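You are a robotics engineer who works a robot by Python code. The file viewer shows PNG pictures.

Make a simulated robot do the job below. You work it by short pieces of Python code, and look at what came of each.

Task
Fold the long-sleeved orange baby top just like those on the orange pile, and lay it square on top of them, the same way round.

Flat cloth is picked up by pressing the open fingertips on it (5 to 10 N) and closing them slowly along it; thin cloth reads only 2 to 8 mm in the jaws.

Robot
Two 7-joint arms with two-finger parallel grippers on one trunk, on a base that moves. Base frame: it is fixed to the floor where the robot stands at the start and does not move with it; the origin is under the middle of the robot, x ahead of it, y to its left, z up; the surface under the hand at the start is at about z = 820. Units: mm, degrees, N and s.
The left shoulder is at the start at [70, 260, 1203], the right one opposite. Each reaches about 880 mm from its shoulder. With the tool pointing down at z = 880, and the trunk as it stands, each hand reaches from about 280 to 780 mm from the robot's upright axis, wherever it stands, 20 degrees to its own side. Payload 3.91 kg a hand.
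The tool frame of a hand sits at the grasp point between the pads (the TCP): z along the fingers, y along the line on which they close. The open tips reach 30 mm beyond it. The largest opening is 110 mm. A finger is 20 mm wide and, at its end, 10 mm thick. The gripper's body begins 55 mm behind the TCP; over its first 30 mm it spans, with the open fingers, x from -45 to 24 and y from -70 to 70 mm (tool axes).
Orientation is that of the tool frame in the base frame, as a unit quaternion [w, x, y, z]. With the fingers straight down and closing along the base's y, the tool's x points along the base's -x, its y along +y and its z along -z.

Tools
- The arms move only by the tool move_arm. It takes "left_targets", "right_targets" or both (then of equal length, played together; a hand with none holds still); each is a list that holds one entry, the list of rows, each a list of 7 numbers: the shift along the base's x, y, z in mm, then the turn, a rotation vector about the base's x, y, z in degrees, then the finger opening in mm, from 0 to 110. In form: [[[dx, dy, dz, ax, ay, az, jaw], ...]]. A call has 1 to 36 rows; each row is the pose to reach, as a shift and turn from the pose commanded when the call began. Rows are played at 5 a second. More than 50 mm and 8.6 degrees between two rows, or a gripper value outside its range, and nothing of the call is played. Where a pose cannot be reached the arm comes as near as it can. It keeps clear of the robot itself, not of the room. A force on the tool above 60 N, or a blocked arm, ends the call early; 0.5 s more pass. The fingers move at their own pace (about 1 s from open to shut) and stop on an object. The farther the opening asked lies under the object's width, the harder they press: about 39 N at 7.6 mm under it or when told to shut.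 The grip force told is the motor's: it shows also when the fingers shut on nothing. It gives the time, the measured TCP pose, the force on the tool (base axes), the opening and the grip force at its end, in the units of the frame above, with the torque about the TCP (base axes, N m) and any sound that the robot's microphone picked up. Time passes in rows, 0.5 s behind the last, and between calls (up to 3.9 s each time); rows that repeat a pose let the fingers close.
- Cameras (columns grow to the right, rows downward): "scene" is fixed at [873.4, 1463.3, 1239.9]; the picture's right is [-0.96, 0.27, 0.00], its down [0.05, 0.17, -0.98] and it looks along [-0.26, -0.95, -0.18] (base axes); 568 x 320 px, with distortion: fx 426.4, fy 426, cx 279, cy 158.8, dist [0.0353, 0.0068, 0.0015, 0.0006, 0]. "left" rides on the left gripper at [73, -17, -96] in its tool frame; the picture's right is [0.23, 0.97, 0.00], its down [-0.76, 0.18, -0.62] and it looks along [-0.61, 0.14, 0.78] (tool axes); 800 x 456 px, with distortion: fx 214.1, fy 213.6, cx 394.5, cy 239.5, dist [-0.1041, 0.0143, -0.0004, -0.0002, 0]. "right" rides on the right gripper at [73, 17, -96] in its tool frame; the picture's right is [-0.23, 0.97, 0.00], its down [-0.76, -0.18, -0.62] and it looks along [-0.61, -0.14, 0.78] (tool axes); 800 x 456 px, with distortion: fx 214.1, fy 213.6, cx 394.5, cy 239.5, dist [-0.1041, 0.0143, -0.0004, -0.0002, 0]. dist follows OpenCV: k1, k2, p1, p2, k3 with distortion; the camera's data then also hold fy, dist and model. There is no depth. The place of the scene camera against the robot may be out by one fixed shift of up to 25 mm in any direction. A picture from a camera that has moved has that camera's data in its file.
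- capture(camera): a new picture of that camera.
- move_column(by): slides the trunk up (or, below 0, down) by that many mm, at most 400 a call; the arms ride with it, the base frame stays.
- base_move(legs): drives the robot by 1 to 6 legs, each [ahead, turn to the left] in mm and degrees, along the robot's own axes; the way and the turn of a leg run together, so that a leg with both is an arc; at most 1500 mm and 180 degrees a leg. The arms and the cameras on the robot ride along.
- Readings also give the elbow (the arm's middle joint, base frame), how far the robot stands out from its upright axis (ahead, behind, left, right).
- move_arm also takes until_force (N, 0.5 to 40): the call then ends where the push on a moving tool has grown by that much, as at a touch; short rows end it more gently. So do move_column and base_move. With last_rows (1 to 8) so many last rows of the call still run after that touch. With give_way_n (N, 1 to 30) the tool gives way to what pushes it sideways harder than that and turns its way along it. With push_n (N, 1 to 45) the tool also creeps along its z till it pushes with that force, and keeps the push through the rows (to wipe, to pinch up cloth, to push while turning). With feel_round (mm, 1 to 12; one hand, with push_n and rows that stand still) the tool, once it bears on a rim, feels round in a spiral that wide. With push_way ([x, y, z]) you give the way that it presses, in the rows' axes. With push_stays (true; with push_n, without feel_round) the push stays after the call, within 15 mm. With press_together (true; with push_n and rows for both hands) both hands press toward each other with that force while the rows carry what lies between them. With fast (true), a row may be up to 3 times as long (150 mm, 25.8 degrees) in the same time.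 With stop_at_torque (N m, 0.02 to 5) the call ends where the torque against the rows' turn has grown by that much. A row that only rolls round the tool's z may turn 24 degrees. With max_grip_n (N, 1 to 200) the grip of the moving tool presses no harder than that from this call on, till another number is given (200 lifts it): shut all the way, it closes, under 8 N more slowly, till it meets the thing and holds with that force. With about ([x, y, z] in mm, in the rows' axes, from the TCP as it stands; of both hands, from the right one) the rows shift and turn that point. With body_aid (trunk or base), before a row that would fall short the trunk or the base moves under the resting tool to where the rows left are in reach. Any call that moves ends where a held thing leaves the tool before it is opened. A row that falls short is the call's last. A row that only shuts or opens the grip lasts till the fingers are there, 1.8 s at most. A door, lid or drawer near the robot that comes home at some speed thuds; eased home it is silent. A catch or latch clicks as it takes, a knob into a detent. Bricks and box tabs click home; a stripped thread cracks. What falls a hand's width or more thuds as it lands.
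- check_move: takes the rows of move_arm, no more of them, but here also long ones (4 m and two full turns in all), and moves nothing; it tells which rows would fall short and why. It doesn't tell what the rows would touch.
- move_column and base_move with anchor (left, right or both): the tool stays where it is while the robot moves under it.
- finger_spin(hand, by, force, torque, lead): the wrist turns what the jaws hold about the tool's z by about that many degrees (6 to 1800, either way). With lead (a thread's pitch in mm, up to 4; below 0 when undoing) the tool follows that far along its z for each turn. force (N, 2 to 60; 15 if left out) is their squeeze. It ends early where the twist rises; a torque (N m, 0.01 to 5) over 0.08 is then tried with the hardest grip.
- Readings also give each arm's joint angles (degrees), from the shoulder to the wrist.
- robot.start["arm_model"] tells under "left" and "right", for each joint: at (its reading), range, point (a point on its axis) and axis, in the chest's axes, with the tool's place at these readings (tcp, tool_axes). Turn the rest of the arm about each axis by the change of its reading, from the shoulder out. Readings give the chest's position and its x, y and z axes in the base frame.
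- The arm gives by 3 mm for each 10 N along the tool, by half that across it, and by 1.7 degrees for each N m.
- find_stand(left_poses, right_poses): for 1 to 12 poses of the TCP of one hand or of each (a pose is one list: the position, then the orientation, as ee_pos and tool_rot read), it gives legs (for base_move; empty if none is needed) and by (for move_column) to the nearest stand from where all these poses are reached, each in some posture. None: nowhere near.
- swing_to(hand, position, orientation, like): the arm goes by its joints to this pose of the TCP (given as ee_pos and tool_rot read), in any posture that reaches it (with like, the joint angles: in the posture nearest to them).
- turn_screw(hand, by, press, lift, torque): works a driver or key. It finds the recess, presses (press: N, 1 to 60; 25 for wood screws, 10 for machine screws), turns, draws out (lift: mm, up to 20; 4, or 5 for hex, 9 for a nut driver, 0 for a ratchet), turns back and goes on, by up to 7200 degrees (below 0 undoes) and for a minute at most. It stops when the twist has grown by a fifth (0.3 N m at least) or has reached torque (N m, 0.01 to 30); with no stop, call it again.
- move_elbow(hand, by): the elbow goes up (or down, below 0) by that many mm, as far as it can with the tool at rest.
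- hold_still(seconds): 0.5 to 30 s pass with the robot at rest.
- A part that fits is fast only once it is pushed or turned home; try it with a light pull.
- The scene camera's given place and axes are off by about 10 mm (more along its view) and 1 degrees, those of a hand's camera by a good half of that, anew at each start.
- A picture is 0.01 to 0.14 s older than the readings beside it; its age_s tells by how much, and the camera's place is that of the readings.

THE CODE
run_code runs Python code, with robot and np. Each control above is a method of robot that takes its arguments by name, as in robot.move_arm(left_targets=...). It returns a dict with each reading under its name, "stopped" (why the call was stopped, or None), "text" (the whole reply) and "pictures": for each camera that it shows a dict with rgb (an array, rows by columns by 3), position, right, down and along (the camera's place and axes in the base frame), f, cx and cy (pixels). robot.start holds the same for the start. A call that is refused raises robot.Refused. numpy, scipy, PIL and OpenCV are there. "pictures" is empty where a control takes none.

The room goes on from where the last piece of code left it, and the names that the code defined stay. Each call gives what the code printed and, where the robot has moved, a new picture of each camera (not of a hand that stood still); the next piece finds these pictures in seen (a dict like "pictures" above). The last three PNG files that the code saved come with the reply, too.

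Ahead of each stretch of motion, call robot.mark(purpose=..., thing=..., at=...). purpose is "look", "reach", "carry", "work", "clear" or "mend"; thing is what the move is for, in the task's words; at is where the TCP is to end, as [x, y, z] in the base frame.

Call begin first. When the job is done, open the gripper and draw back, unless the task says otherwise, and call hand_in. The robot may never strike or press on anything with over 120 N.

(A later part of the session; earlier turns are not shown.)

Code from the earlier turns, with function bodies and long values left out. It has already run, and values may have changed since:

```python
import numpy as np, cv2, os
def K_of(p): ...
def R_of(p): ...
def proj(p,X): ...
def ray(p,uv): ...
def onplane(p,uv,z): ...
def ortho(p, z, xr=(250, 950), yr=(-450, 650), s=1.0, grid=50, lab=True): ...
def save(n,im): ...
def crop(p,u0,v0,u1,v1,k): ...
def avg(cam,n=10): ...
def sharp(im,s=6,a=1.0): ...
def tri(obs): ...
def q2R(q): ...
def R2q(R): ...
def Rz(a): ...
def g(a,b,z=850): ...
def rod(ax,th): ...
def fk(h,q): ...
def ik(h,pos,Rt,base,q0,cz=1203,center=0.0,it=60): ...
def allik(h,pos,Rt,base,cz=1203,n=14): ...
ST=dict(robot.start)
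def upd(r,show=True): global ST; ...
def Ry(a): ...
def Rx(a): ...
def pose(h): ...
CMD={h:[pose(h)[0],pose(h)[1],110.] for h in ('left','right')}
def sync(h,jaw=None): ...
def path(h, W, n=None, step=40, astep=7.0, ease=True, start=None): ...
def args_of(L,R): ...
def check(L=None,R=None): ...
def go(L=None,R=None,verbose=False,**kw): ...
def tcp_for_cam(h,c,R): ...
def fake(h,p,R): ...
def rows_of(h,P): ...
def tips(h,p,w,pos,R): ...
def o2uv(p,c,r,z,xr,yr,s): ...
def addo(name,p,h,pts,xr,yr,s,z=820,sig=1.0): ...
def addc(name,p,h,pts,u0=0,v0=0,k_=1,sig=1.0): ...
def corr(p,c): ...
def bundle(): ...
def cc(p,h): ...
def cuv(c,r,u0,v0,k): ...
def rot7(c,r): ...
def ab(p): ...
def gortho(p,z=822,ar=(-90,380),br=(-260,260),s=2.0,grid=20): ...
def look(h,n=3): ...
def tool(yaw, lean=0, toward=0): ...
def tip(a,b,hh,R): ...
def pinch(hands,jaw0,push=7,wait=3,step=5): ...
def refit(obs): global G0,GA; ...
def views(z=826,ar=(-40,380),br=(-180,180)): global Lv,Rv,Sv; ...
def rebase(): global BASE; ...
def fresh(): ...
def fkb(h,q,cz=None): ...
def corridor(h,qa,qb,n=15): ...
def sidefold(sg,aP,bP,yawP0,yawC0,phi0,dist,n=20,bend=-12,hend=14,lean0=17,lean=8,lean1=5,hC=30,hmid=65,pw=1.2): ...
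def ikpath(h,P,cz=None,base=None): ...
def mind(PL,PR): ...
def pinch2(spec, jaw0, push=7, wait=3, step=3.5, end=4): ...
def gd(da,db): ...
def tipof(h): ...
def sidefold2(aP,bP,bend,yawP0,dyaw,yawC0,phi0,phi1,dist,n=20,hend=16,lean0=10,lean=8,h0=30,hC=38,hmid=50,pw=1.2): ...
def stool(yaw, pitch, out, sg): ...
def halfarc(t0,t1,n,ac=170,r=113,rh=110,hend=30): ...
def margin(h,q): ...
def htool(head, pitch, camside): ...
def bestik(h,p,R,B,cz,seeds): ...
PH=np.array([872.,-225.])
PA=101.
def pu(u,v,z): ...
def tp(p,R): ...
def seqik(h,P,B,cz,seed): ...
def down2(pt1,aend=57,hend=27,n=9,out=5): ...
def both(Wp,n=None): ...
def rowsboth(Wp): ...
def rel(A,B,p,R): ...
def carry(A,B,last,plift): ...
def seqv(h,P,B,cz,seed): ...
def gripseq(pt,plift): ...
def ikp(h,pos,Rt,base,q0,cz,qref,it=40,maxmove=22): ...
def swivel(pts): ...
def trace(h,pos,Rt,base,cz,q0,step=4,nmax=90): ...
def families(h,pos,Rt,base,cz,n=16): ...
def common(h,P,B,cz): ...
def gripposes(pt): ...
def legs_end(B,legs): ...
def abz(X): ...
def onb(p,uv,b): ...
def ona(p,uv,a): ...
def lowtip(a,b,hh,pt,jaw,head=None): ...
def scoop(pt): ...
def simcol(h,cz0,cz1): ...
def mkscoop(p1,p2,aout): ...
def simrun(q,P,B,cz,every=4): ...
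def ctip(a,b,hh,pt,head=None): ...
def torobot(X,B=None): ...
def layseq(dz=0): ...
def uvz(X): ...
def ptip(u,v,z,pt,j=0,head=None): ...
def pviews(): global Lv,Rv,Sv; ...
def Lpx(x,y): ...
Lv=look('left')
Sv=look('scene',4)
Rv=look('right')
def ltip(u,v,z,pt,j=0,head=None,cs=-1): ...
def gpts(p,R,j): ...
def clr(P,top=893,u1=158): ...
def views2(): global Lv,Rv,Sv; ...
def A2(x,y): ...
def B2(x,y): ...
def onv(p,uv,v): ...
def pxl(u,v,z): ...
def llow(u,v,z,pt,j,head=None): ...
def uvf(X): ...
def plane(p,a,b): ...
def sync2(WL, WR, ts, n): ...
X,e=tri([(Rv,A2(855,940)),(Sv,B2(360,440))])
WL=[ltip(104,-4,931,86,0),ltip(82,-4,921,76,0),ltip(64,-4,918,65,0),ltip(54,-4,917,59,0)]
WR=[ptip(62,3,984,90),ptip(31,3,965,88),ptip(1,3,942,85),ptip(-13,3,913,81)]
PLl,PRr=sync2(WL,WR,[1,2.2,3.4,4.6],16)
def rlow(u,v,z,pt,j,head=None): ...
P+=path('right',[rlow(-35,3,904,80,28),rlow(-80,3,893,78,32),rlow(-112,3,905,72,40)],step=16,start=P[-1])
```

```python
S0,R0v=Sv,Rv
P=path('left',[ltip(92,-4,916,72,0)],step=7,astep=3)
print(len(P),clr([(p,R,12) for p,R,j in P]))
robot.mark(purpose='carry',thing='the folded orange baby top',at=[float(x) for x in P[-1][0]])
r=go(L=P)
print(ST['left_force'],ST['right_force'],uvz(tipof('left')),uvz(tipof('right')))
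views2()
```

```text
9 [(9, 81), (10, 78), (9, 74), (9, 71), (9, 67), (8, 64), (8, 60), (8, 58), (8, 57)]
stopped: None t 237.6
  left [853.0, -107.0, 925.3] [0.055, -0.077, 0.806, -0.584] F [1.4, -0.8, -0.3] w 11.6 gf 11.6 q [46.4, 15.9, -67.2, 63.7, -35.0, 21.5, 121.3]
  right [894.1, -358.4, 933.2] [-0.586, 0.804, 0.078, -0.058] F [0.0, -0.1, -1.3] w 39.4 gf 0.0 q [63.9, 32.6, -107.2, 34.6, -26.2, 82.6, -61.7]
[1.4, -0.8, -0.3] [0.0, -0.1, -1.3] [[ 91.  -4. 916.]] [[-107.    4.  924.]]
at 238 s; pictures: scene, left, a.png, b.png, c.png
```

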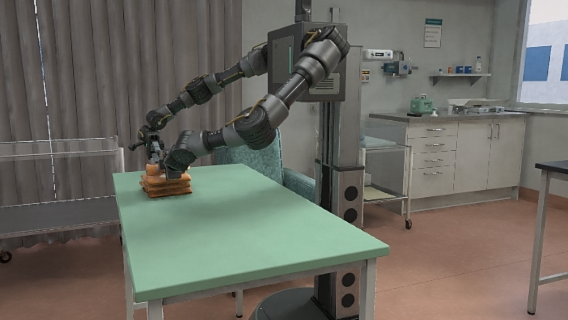

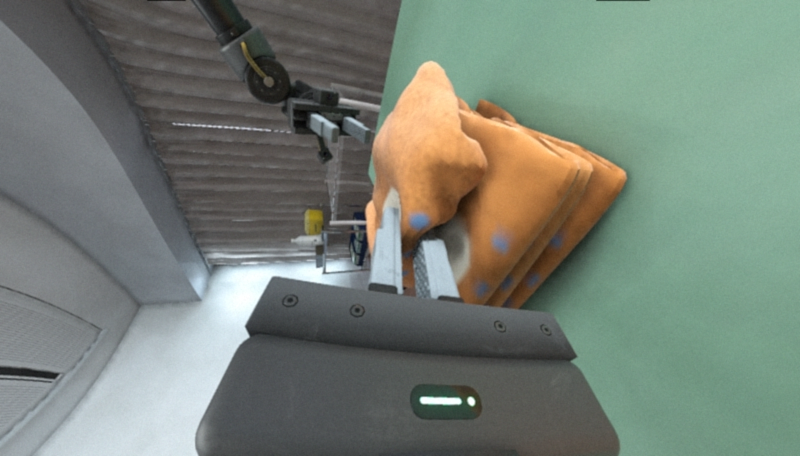

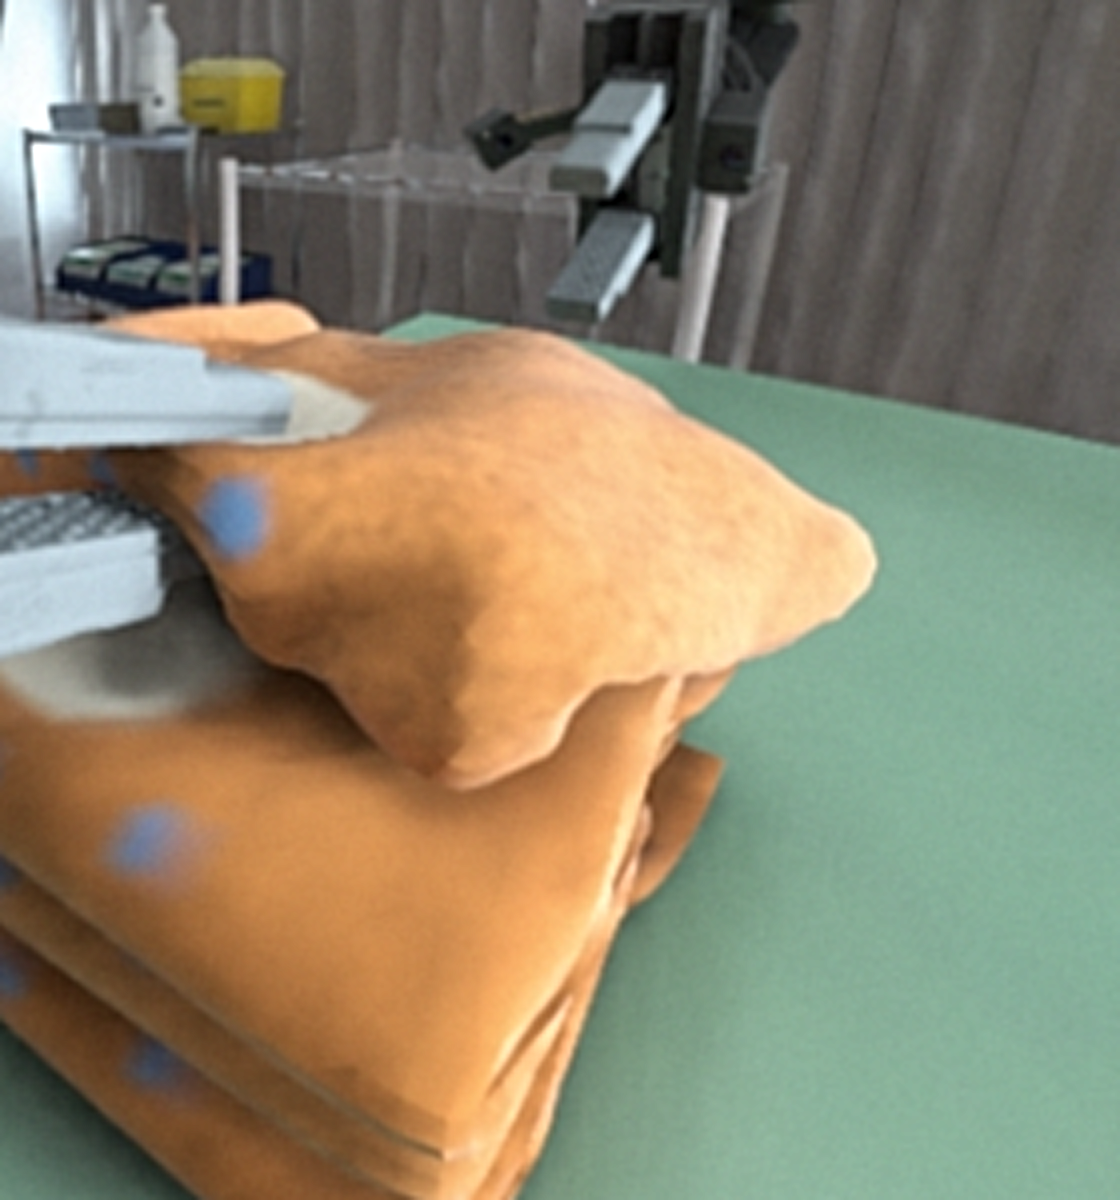

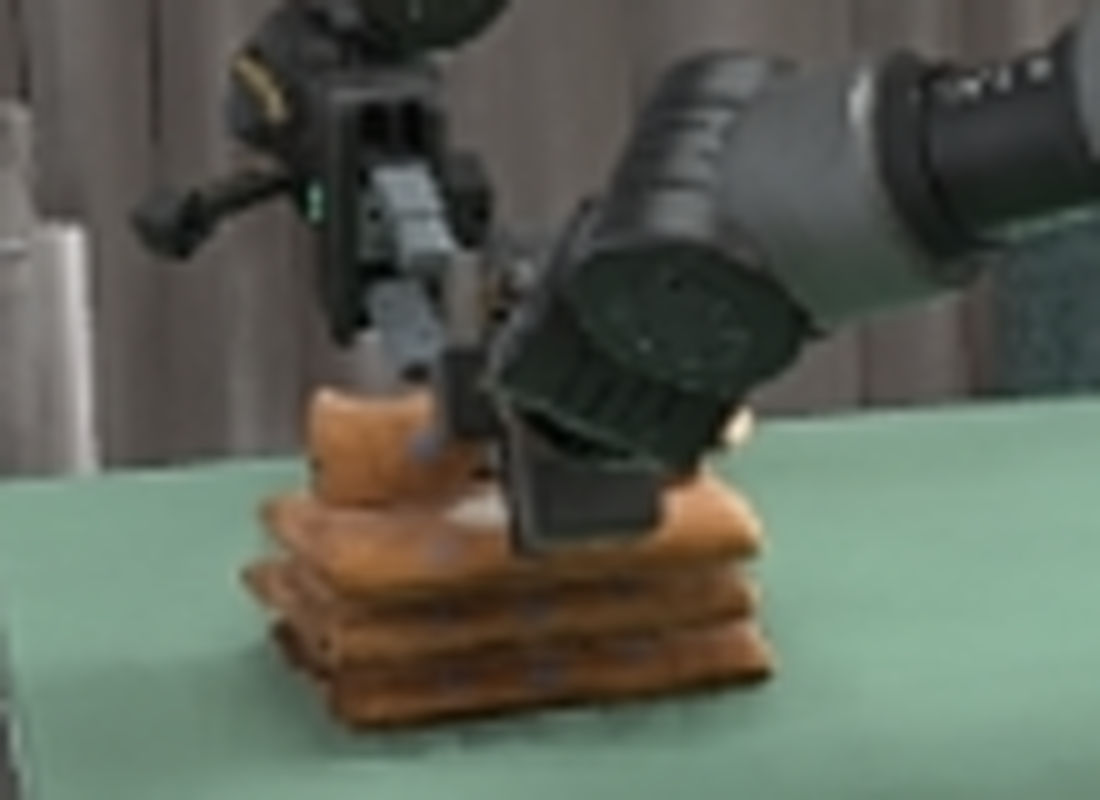

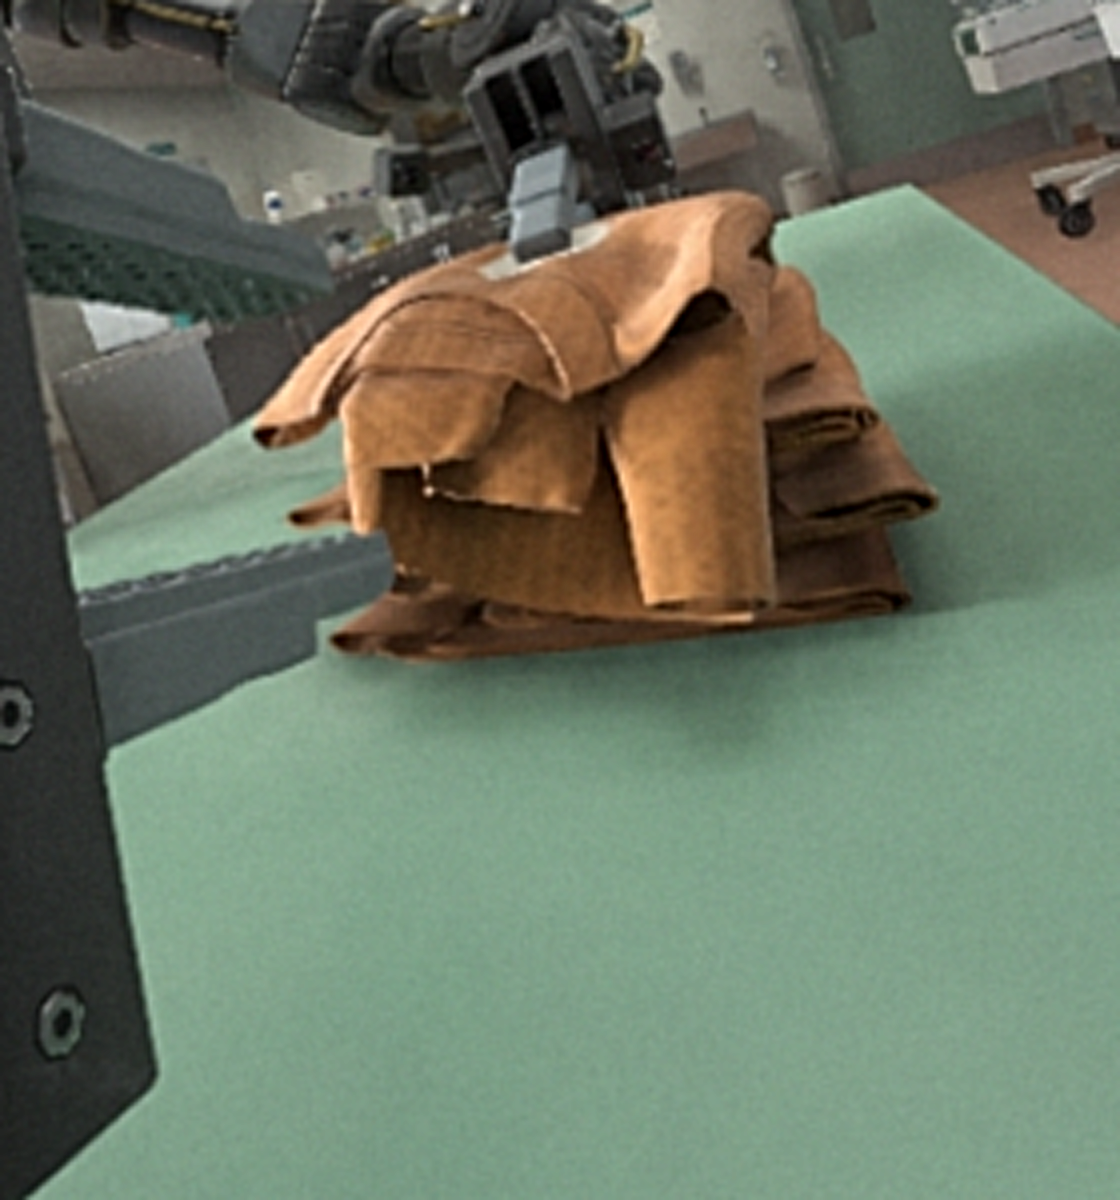

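```python
P=path('left',[ltip(132,-4,914,82,0)],step=7,astep=3)
print(len(P),clr([(p,R,12) for p,R,j in P]))
robot.mark(purpose='carry',thing='the folded orange baby top',at=[float(x) for x in P[-1][0]])
r=go(L=P)
print(ST['left_force'],ST['right_force'],uvz(tipof('left')),uvz(tipof('right')))
views2()
save('c.png',cv2.rotate(sharp(crop(Rv,325,35,470,230,7),7,0.6),cv2.ROTATE_90_CLOCKWISE))
```

```text
9 [(8, 56), (7, 54), (6, 51), (5, 48), (4, 46), (3, 43), (2, 40), (2, 38), (1, 38)]
stopped: None t 239.9
  left [844.5, -66.5, 918.0] [0.062, -0.072, 0.751, -0.653] F [1.5, -0.9, -0.5] w 11.6 gf 12.0 q [42.7, 18.6, -65.1, 58.9, -33.0, 36.3, 116.3]
  right [894.1, -358.5, 933.2] [-0.586, 0.804, 0.078, -0.058] F [-0.2, -0.1, -1.3] w 39.4 gf 0.0 q [63.9, 32.6, -107.2, 34.6, -26.2, 82.6, -61.7]
[1.5, -0.9, -0.5] [-0.2, -0.1, -1.3] [[131.  -3. 914.]] [[-107.    4.  924.]]
at 240 s; pictures: scene, left, a.png, b.png, c.png
```

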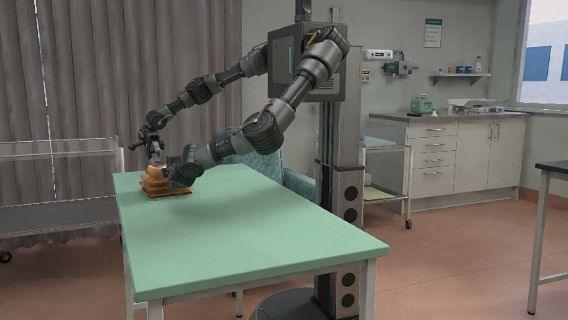

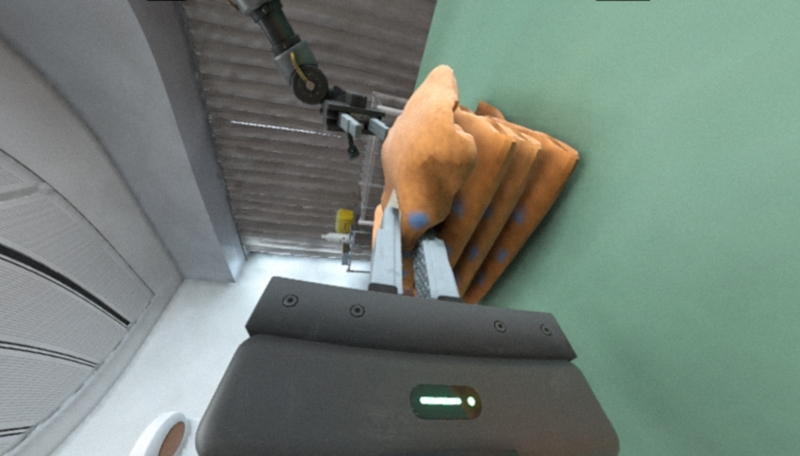

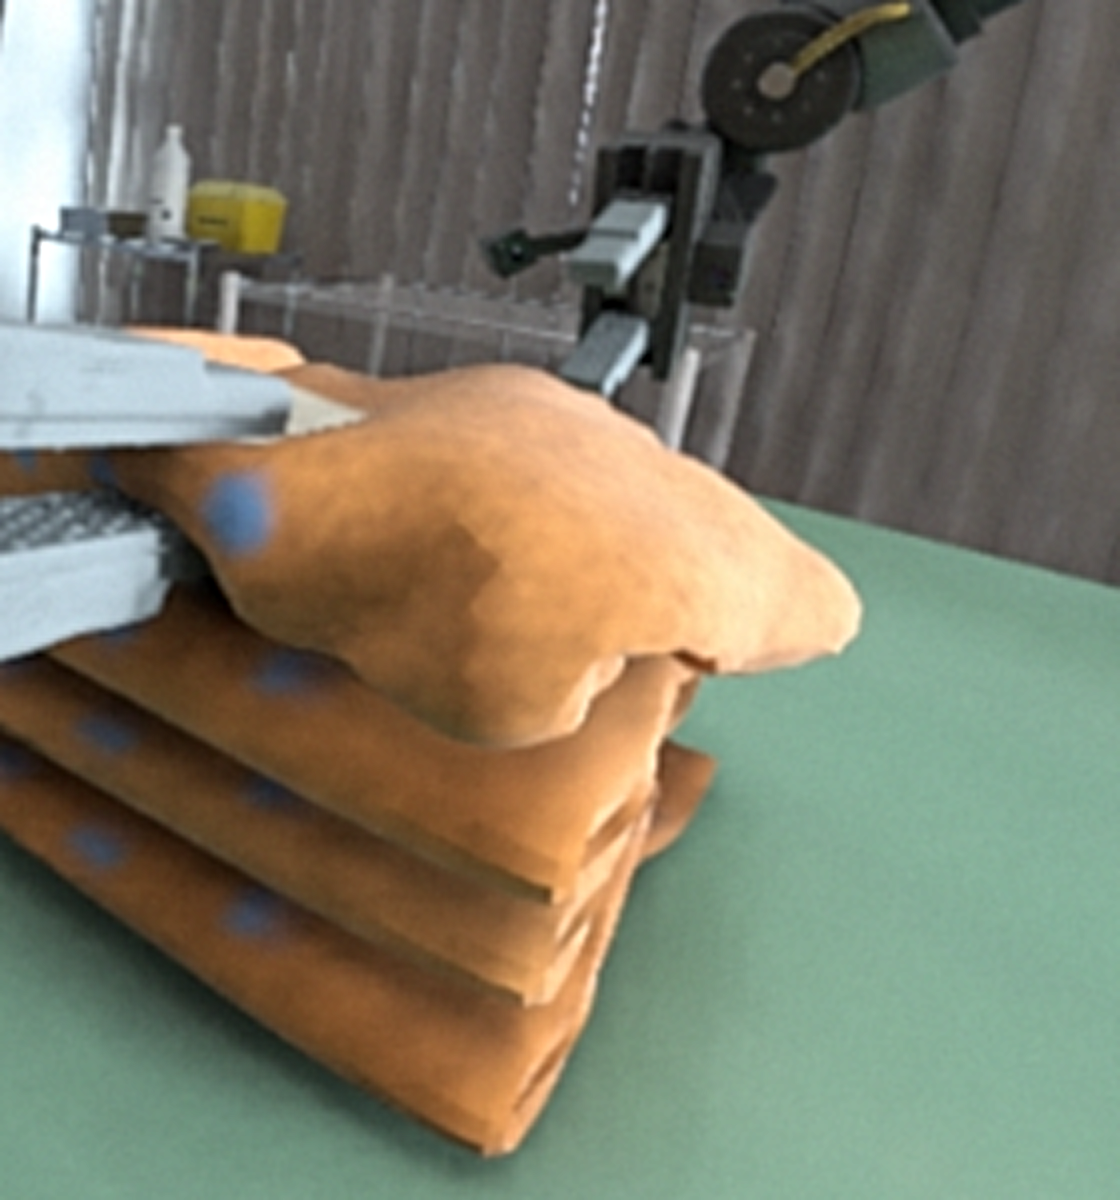

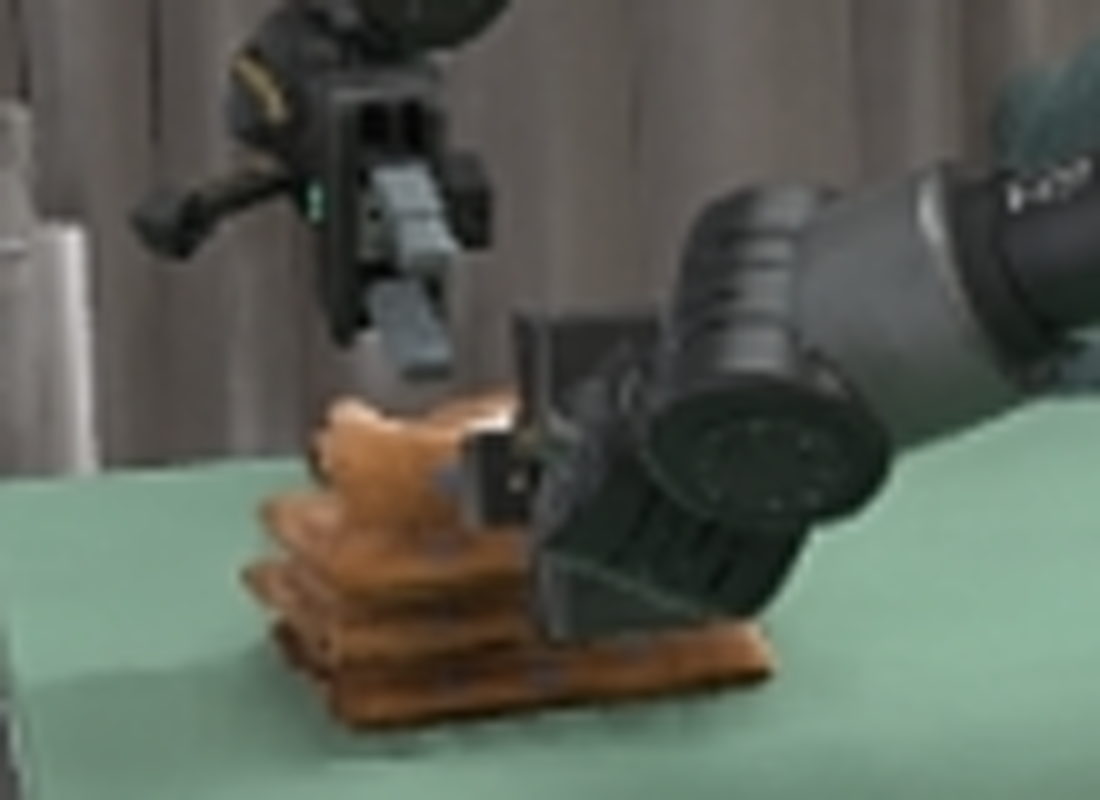

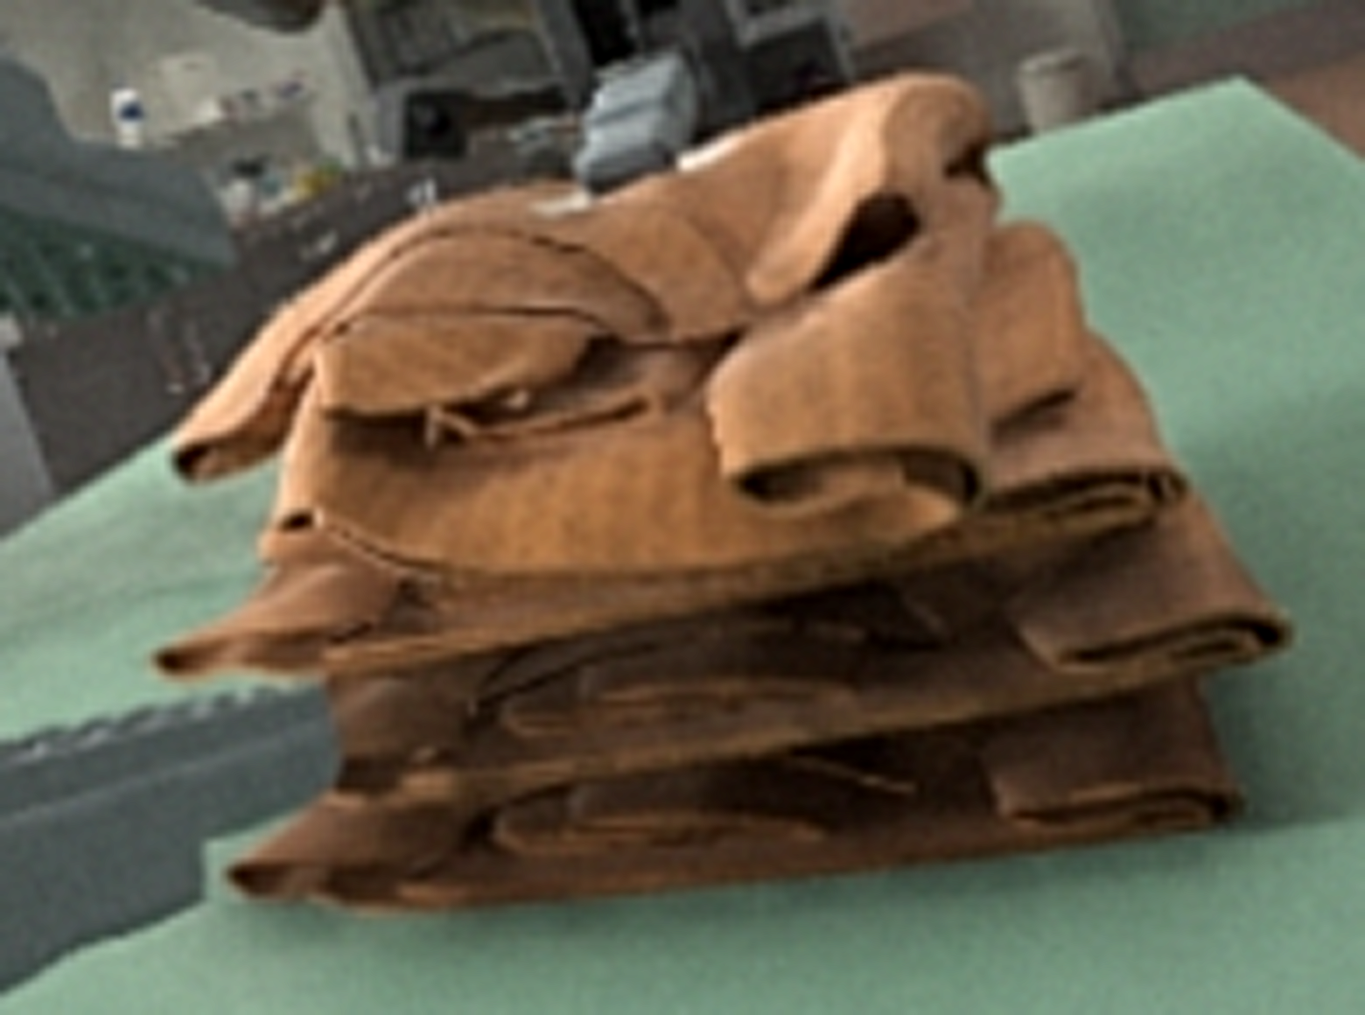

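```python
def C7(x,y): return (325+y/7-.5, 230-x/7-.5)
X,e=tri([(Lv,A2(850,640)),(Rv,C7(180,462))]); print('near shoulder',uvz(X),e)
X,e=tri([(Lv,A2(290,345)),(Rv,C7(915,205))]); print('far shoulder',uvz(X),e)
Rlow=Rv; Llow=Lv; Slow=Sv
e=ptip(62,70,985,4,60)
P=path('right',[ptip(-50,25,985,42,50),e],step=30,astep=7.5)
print(len(P),clr(P,top=935)); check(R=P)
print(uvz(e[0]+e[1].apply([73,17,-96])))
robot.mark(purpose='look',thing='the orange baby top on the pile',at=[float(x) for x in P[-1][0]])
r=go(R=P)
Rv=look('right')
def orthop(p,z,ur=(-60,220),vr=(-130,130),s=4,grid=20,fr=None):
    # picture: up = +u, left = +v
    us=np.arange(ur[1],ur[0],-1/s); vs=np.arange(vr[1],vr[0],-1/s); V,U=np.meshgrid(vs,us)
    c,sn=np.cos(np.radians(PA)),np.sin(np.radians(PA))
    X=np.stack([PH[0]+U*c-V*sn,PH[1]+U*sn+V*c,np.full(U.shape,z,float)],-1).reshape(-1,3)
    uv=proj(p,X).astype(np.float32)
    im=cv2.remap(np.ascontiguousarray(p['rgb']),uv[:,0].reshape(U.shape),uv[:,1].reshape(U.shape),cv2.INTER_CUBIC)
    im=sharp(im,4,0.6); ov=im.copy()
    for u in range(int(np.ceil(ur[0]/grid))*grid,ur[1]+1,grid): cv2.line(ov,(0,int((ur[1]-u)*s)),(im.shape[1],int((ur[1]-u)*s)),(255,255,255),1)
    for v in range(int(np.ceil(vr[0]/grid))*grid,vr[1]+1,grid): cv2.line(ov,(int((vr[1]-v)*s),0),(int((vr[1]-v)*s),im.shape[0]),(255,255,255),1)
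    im=cv2.addWeighted(ov,0.2,im,0.8,0)
    for u in range(int(np.ceil(ur[0]/grid))*grid,ur[1]+1,grid): cv2.putText(im,str(u),(2,int((ur[1]-u)*s)-2),0,0.45,(0,0,255),1,cv2.LINE_AA)
    for v in range(int(np.ceil(vr[0]/grid))*grid,vr[1]+1,grid): cv2.putText(im,str(v),(int((vr[1]-v)*s)+2,12),0,0.45,(0,0,255),1,cv2.LINE_AA)
    return im
save('a.png',orthop(Rv,905))
```

```text
near shoulder [[ 72.  99. 896.]] [array([-1.1, -1.8]), array([ 0.4, -0.7])]
far shoulder [[ 14. -59. 916.]] [array([ 1.3, -0.5]), array([-1.8, -0.5])]
13 [(96, 71), (91, 89), (86, 109), (82, 125), (78, 137), (73, 143), (64, 146), (54, 149), (45, 152), (42, 156), (44, 160), (46, 162), (47, 163)]
every row is in reach
[[  36.   -3. 1110.]]
stopped: None t 243.2
  left [844.8, -66.6, 918.2] [0.062, -0.072, 0.751, -0.653] F [0.9, -0.6, -0.6] w 11.6 gf 11.7 q [42.8, 18.2, -65.5, 57.9, -32.9, 36.9, 115.9]
  right [791.3, -180.7, 1014.8] [-0.036, 0.995, 0.094, -0.002] F [-0.4, 0.3, -0.8] w 60.3 gf 0.1 q [91.0, 17.3, -105.9, 100.6, -70.4, -1.3, -12.5]
at 243 s; pictures: scene, right, a.png
```

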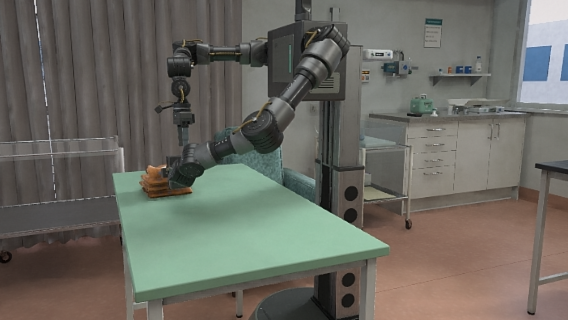

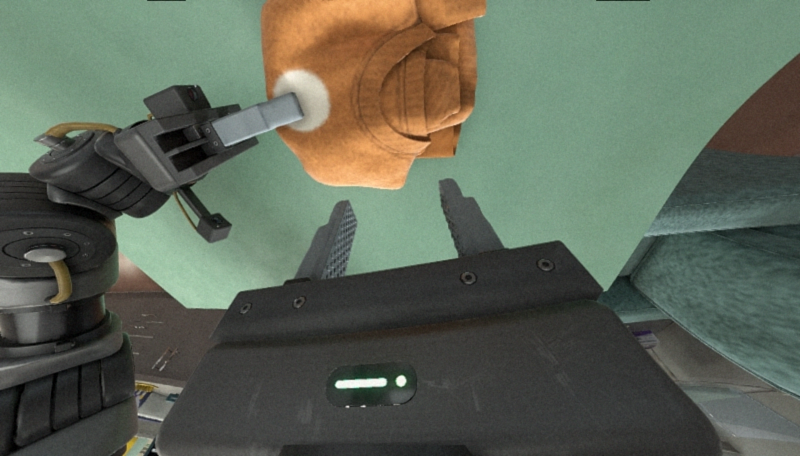

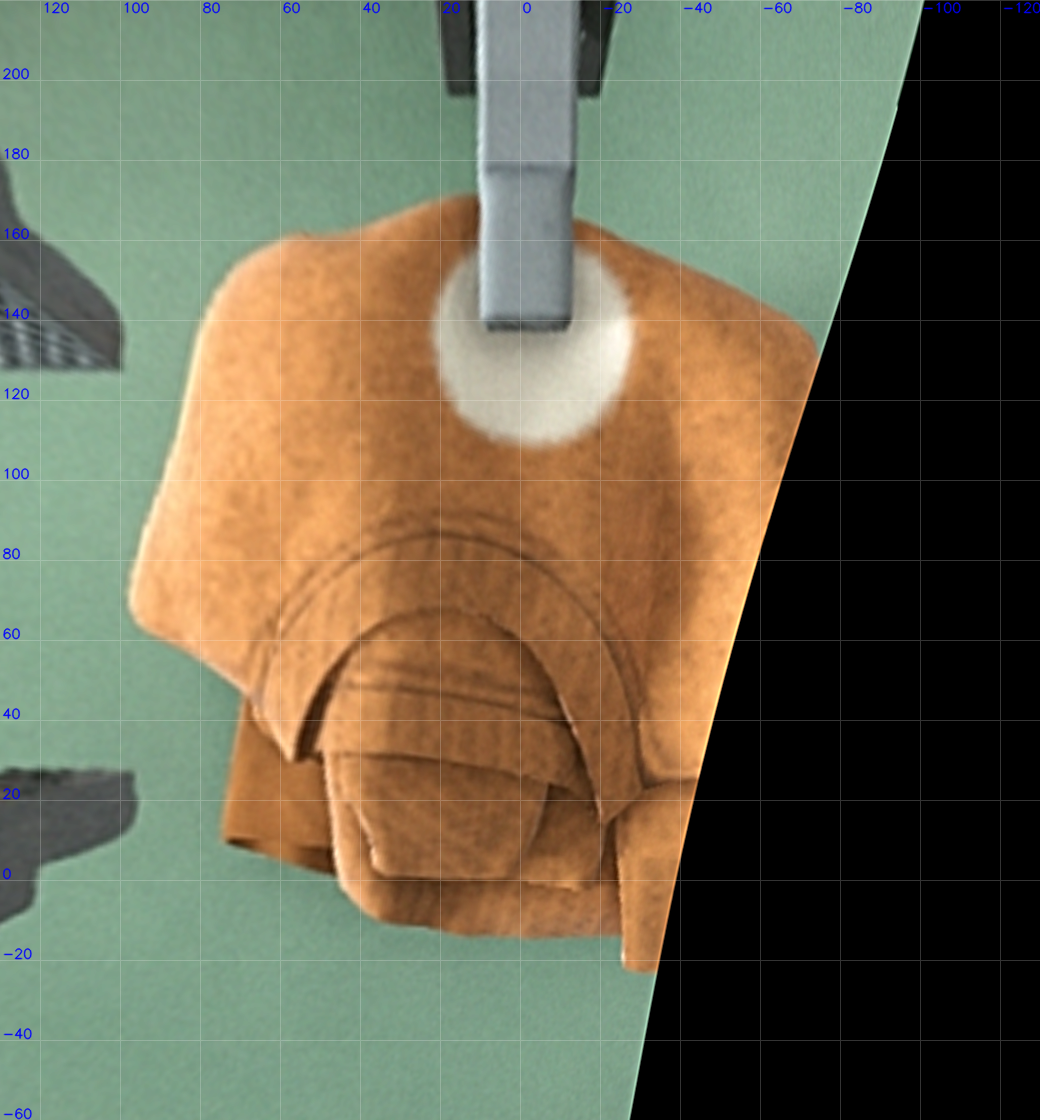

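```python
def gam(im,g=0.7): return (255*(im/255.)**g).astype(np.uint8)
save('a.png',gam(cv2.rotate(sharp(crop(Rlow,345,130,430,225,13),12,0.8),cv2.ROTATE_90_CLOCKWISE)))
save('b.png',gam(cv2.rotate(sharp(crop(R0v,360,130,470,235,11),11,0.8),cv2.ROTATE_90_CLOCKWISE)))
save('c.png',gam(sharp(crop(Rv,370,0,500,200,6),6,0.8)))
Rtop=Rv
for nm,lo,tp_ in (('far flap inner',(735,480),(-22,-26)),('cuff near',(325,408),(2,36)),('collar near tip',(315,345),(30,57)),('collar far tip',(665,335),(15,-21)),('hem near',(310,515),(0,45))):
    X,e=tri([(Rlow,C7(*lo)),(Rtop,proj(Rtop,pu(tp_[0],tp_[1],905))[0])]); print(nm,uvz(X),e)
```

```text
far flap inner [[-26. -29. 891.]] [array([0.4, 1.2]), array([-0.3, -1.7])]
cuff near [[  3.  34. 911.]] [array([0.1, 0.8]), array([-0.5, -1. ])]
collar near tip [[ 32.  48. 920.]] [array([0.4, 3.9]), array([-2.9, -5.5])]
collar far tip [[ 15. -20. 906.]] [array([-0.2, -0.5]), array([0.3, 0.9])]
hem near [[ -0.  44. 895.]] [array([0.2, 2.7]), array([-1.6, -3.2])]
at 243 s; pictures: a.png, b.png, c.png
```

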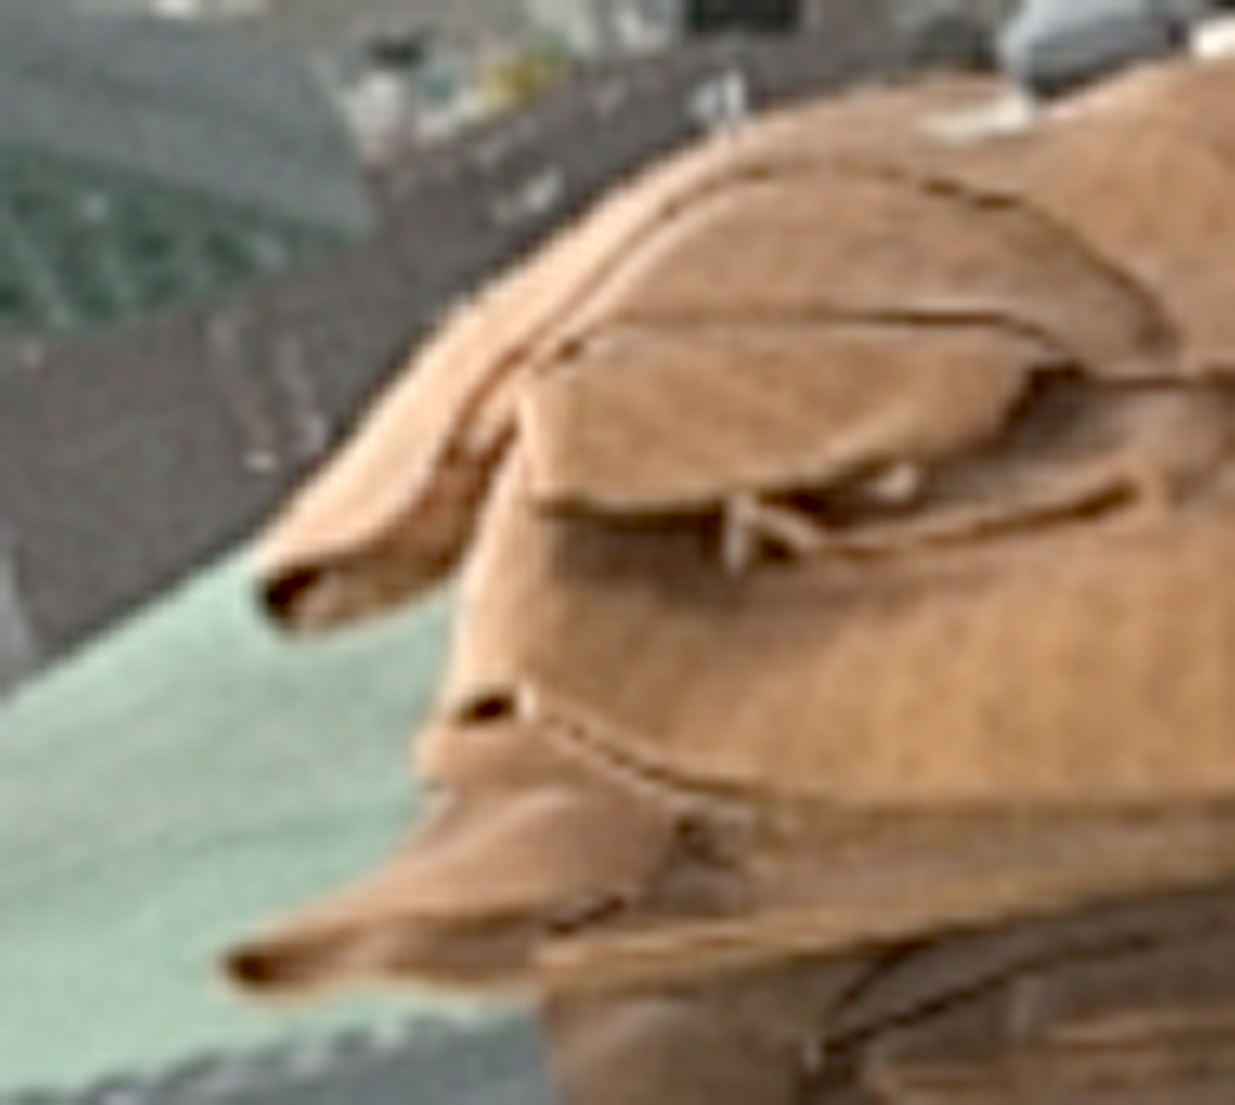

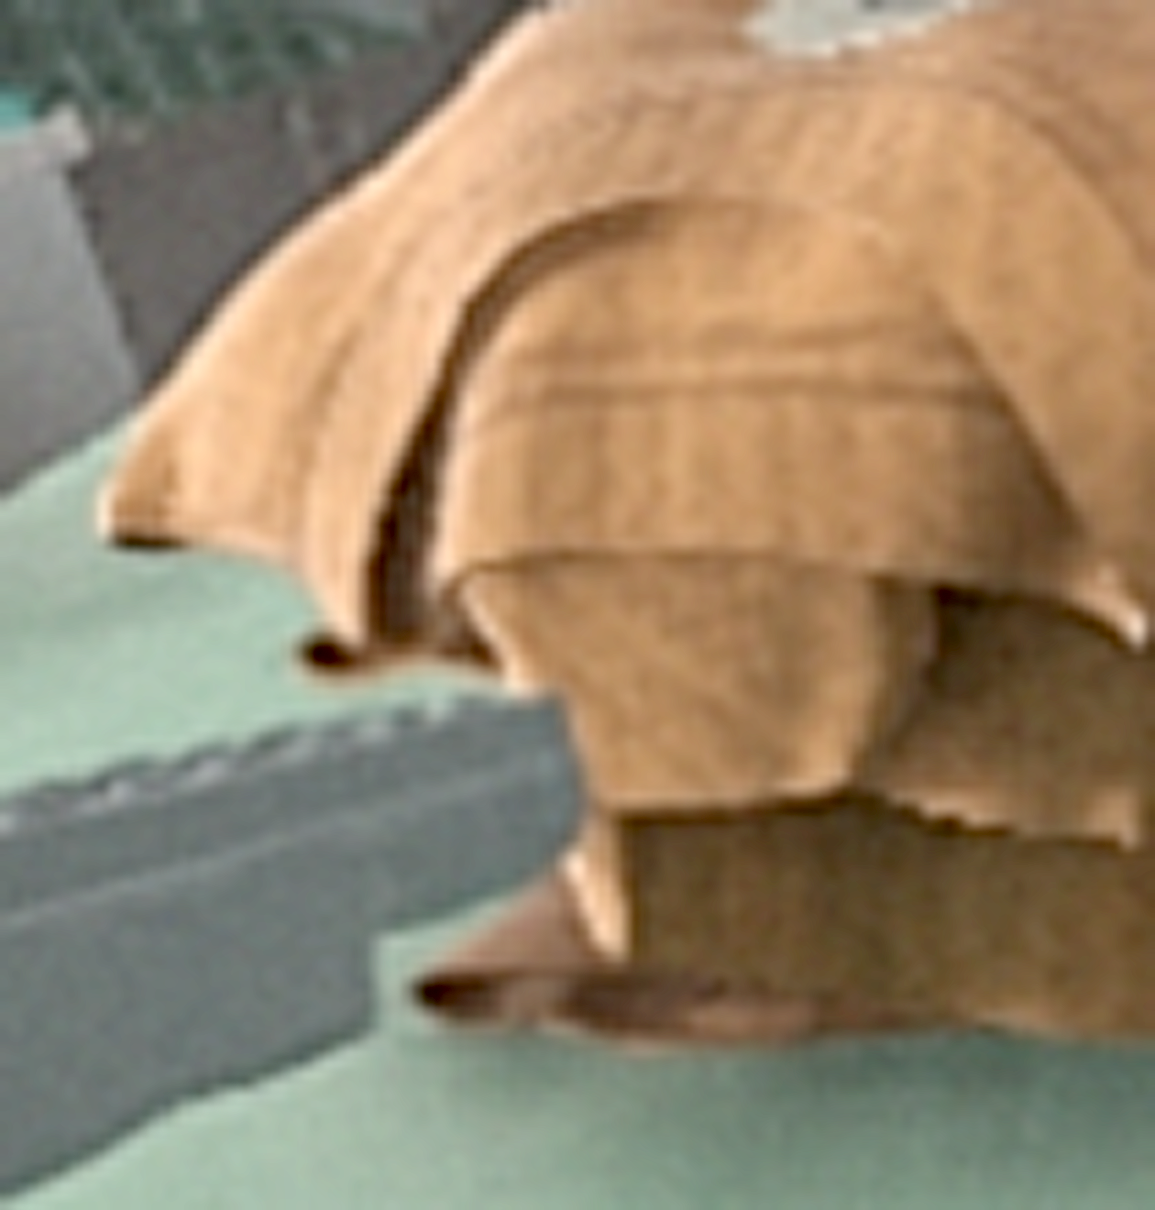

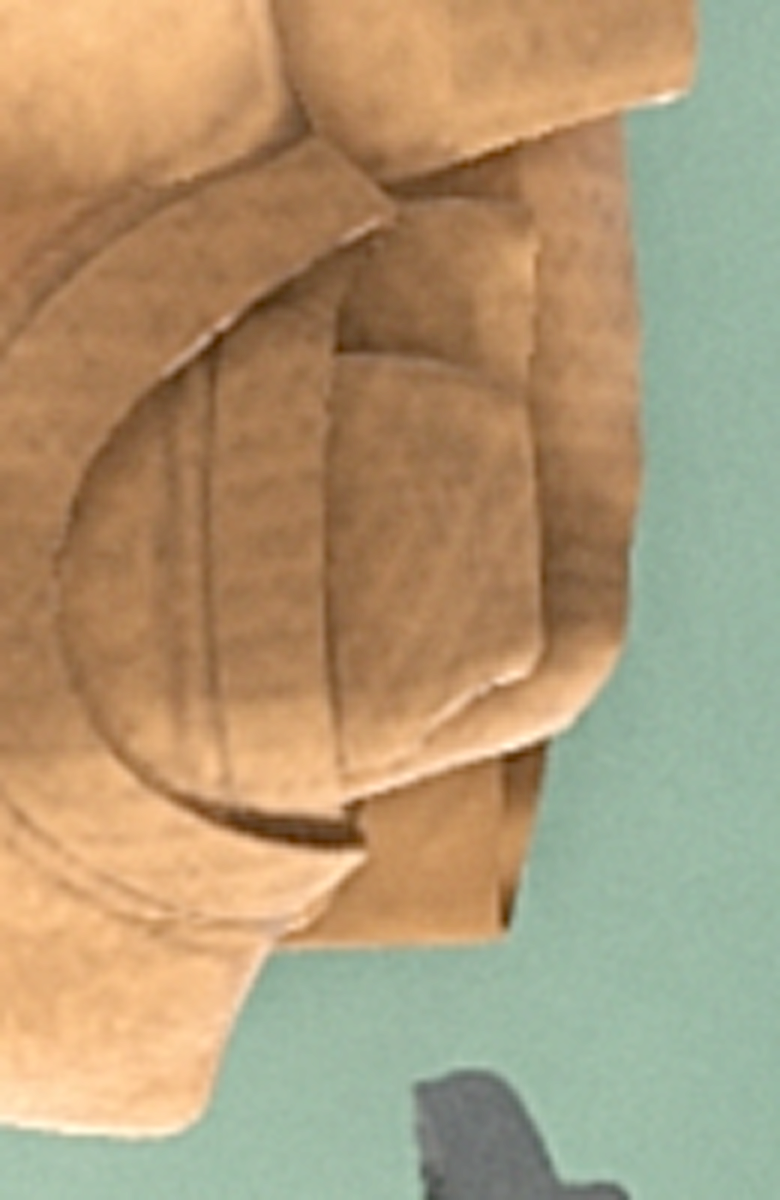

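```python
WLft=[ltip(118,-4,945,74,0),ltip(80,-4,995,52,0),ltip(35,-4,1045,22,0)]
Pl=path('left',WLft,step=20,astep=6)
Pr=path('right',[ptip(-60,35,985,42,50),ptip(-135,10,945,72,40)],step=34,astep=8)
k=5
PLl=[tuple(CMD['left'])]*k+Pl
PRr=Pr+[Pr[-1]]*(len(PLl)-len(Pr))
print(len(Pl),len(Pr),len(PLl)); check(L=PLl,R=PRr)
print(min(np.linalg.norm(gpts(*a)[:,None]-gpts(*b)[None],axis=2).min() for a,b in zip(PLl,PRr)))
ext=path('left',[ltip(-5,-4,1045,22,0),ltip(-5,-4,990,25,0),ltip(25,-4,950,42,0),ltip(65,-4,920,60,0),ltip(132,-4,915,80,0)],start=Pl[-1],step=40)
print(len(ext),clr([(p,R,12) for p,R,j in ext])); check(L=Pl+ext)
```

```text
15 12 20
every row is in reach
90.34851213326766
14 [(146, 220), (146, 220), (134, 208), (91, 165), (70, 144), (55, 129), (42, 116), (28, 102), (16, 90), (11, 74), (7, 60), (4, 48), (3, 43), (3, 42)]
left hand would fall short: row 12, 13, 14, 15, 16, 17, 18, 19, 20 (row 12: the arm would meet the other arm; short by 4.0 mm and 1.0 degrees; another posture of the arm reaches the last pose; with body_aid the robot looks for a place from which the rows are in reach)
at 243 s; pictures: scene
```

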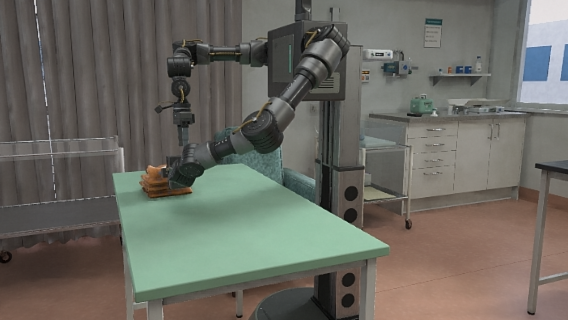

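```python
c=check(L=PLl+ext,R=PRr+[PRr[-1]]*len(ext))
if 'short' not in c['text']:
    robot.mark(purpose='mend',thing='the folded orange baby top',at=[float(x) for x in PLl[-1][0]])
    r=go(L=PLl,R=PRr)
    print(ST['left_force'],ST['right_force'],uvz(tipof('left')),uvz(tipof('right')))
    Lv=look('left'); Sv=look('scene',4); Rv=look('right')
    save('a.png',cv2.rotate(sharp(crop(Lv,290,0,590,280,4),5,0.6),cv2.ROTATE_90_CLOCKWISE))
    save('b.png',crop(Sv,115,105,225,205,10))
    save('c.png',cv2.rotate(sharp(crop(Rv,220,20,480,260,4),5,0.6),cv2.ROTATE_90_CLOCKWISE))
```

```text
every row is in reach
stopped: None t 247.7
  left [866.8, -179.2, 1072.8] [0.02, -0.092, 0.977, -0.19] F [0.9, -0.1, -1.2] w 11.0 gf 14.1 q [81.5, -6.8, -76.7, 59.2, -77.0, -6.9, 157.3]
  right [892.9, -388.5, 954.4] [-0.584, 0.806, 0.079, -0.056] F [-0.2, 0.1, -0.9] w 40.3 gf 0.2 q [66.7, 35.6, -108.7, 35.9, -32.0, 84.6, -66.7]
[0.9, -0.1, -1.2] [-0.2, 0.1, -0.9] [[  35.   -4. 1045.]] [[-136.   11.  945.]]
at 248 s; pictures: scene, right, left, a.png, b.png, c.png
```

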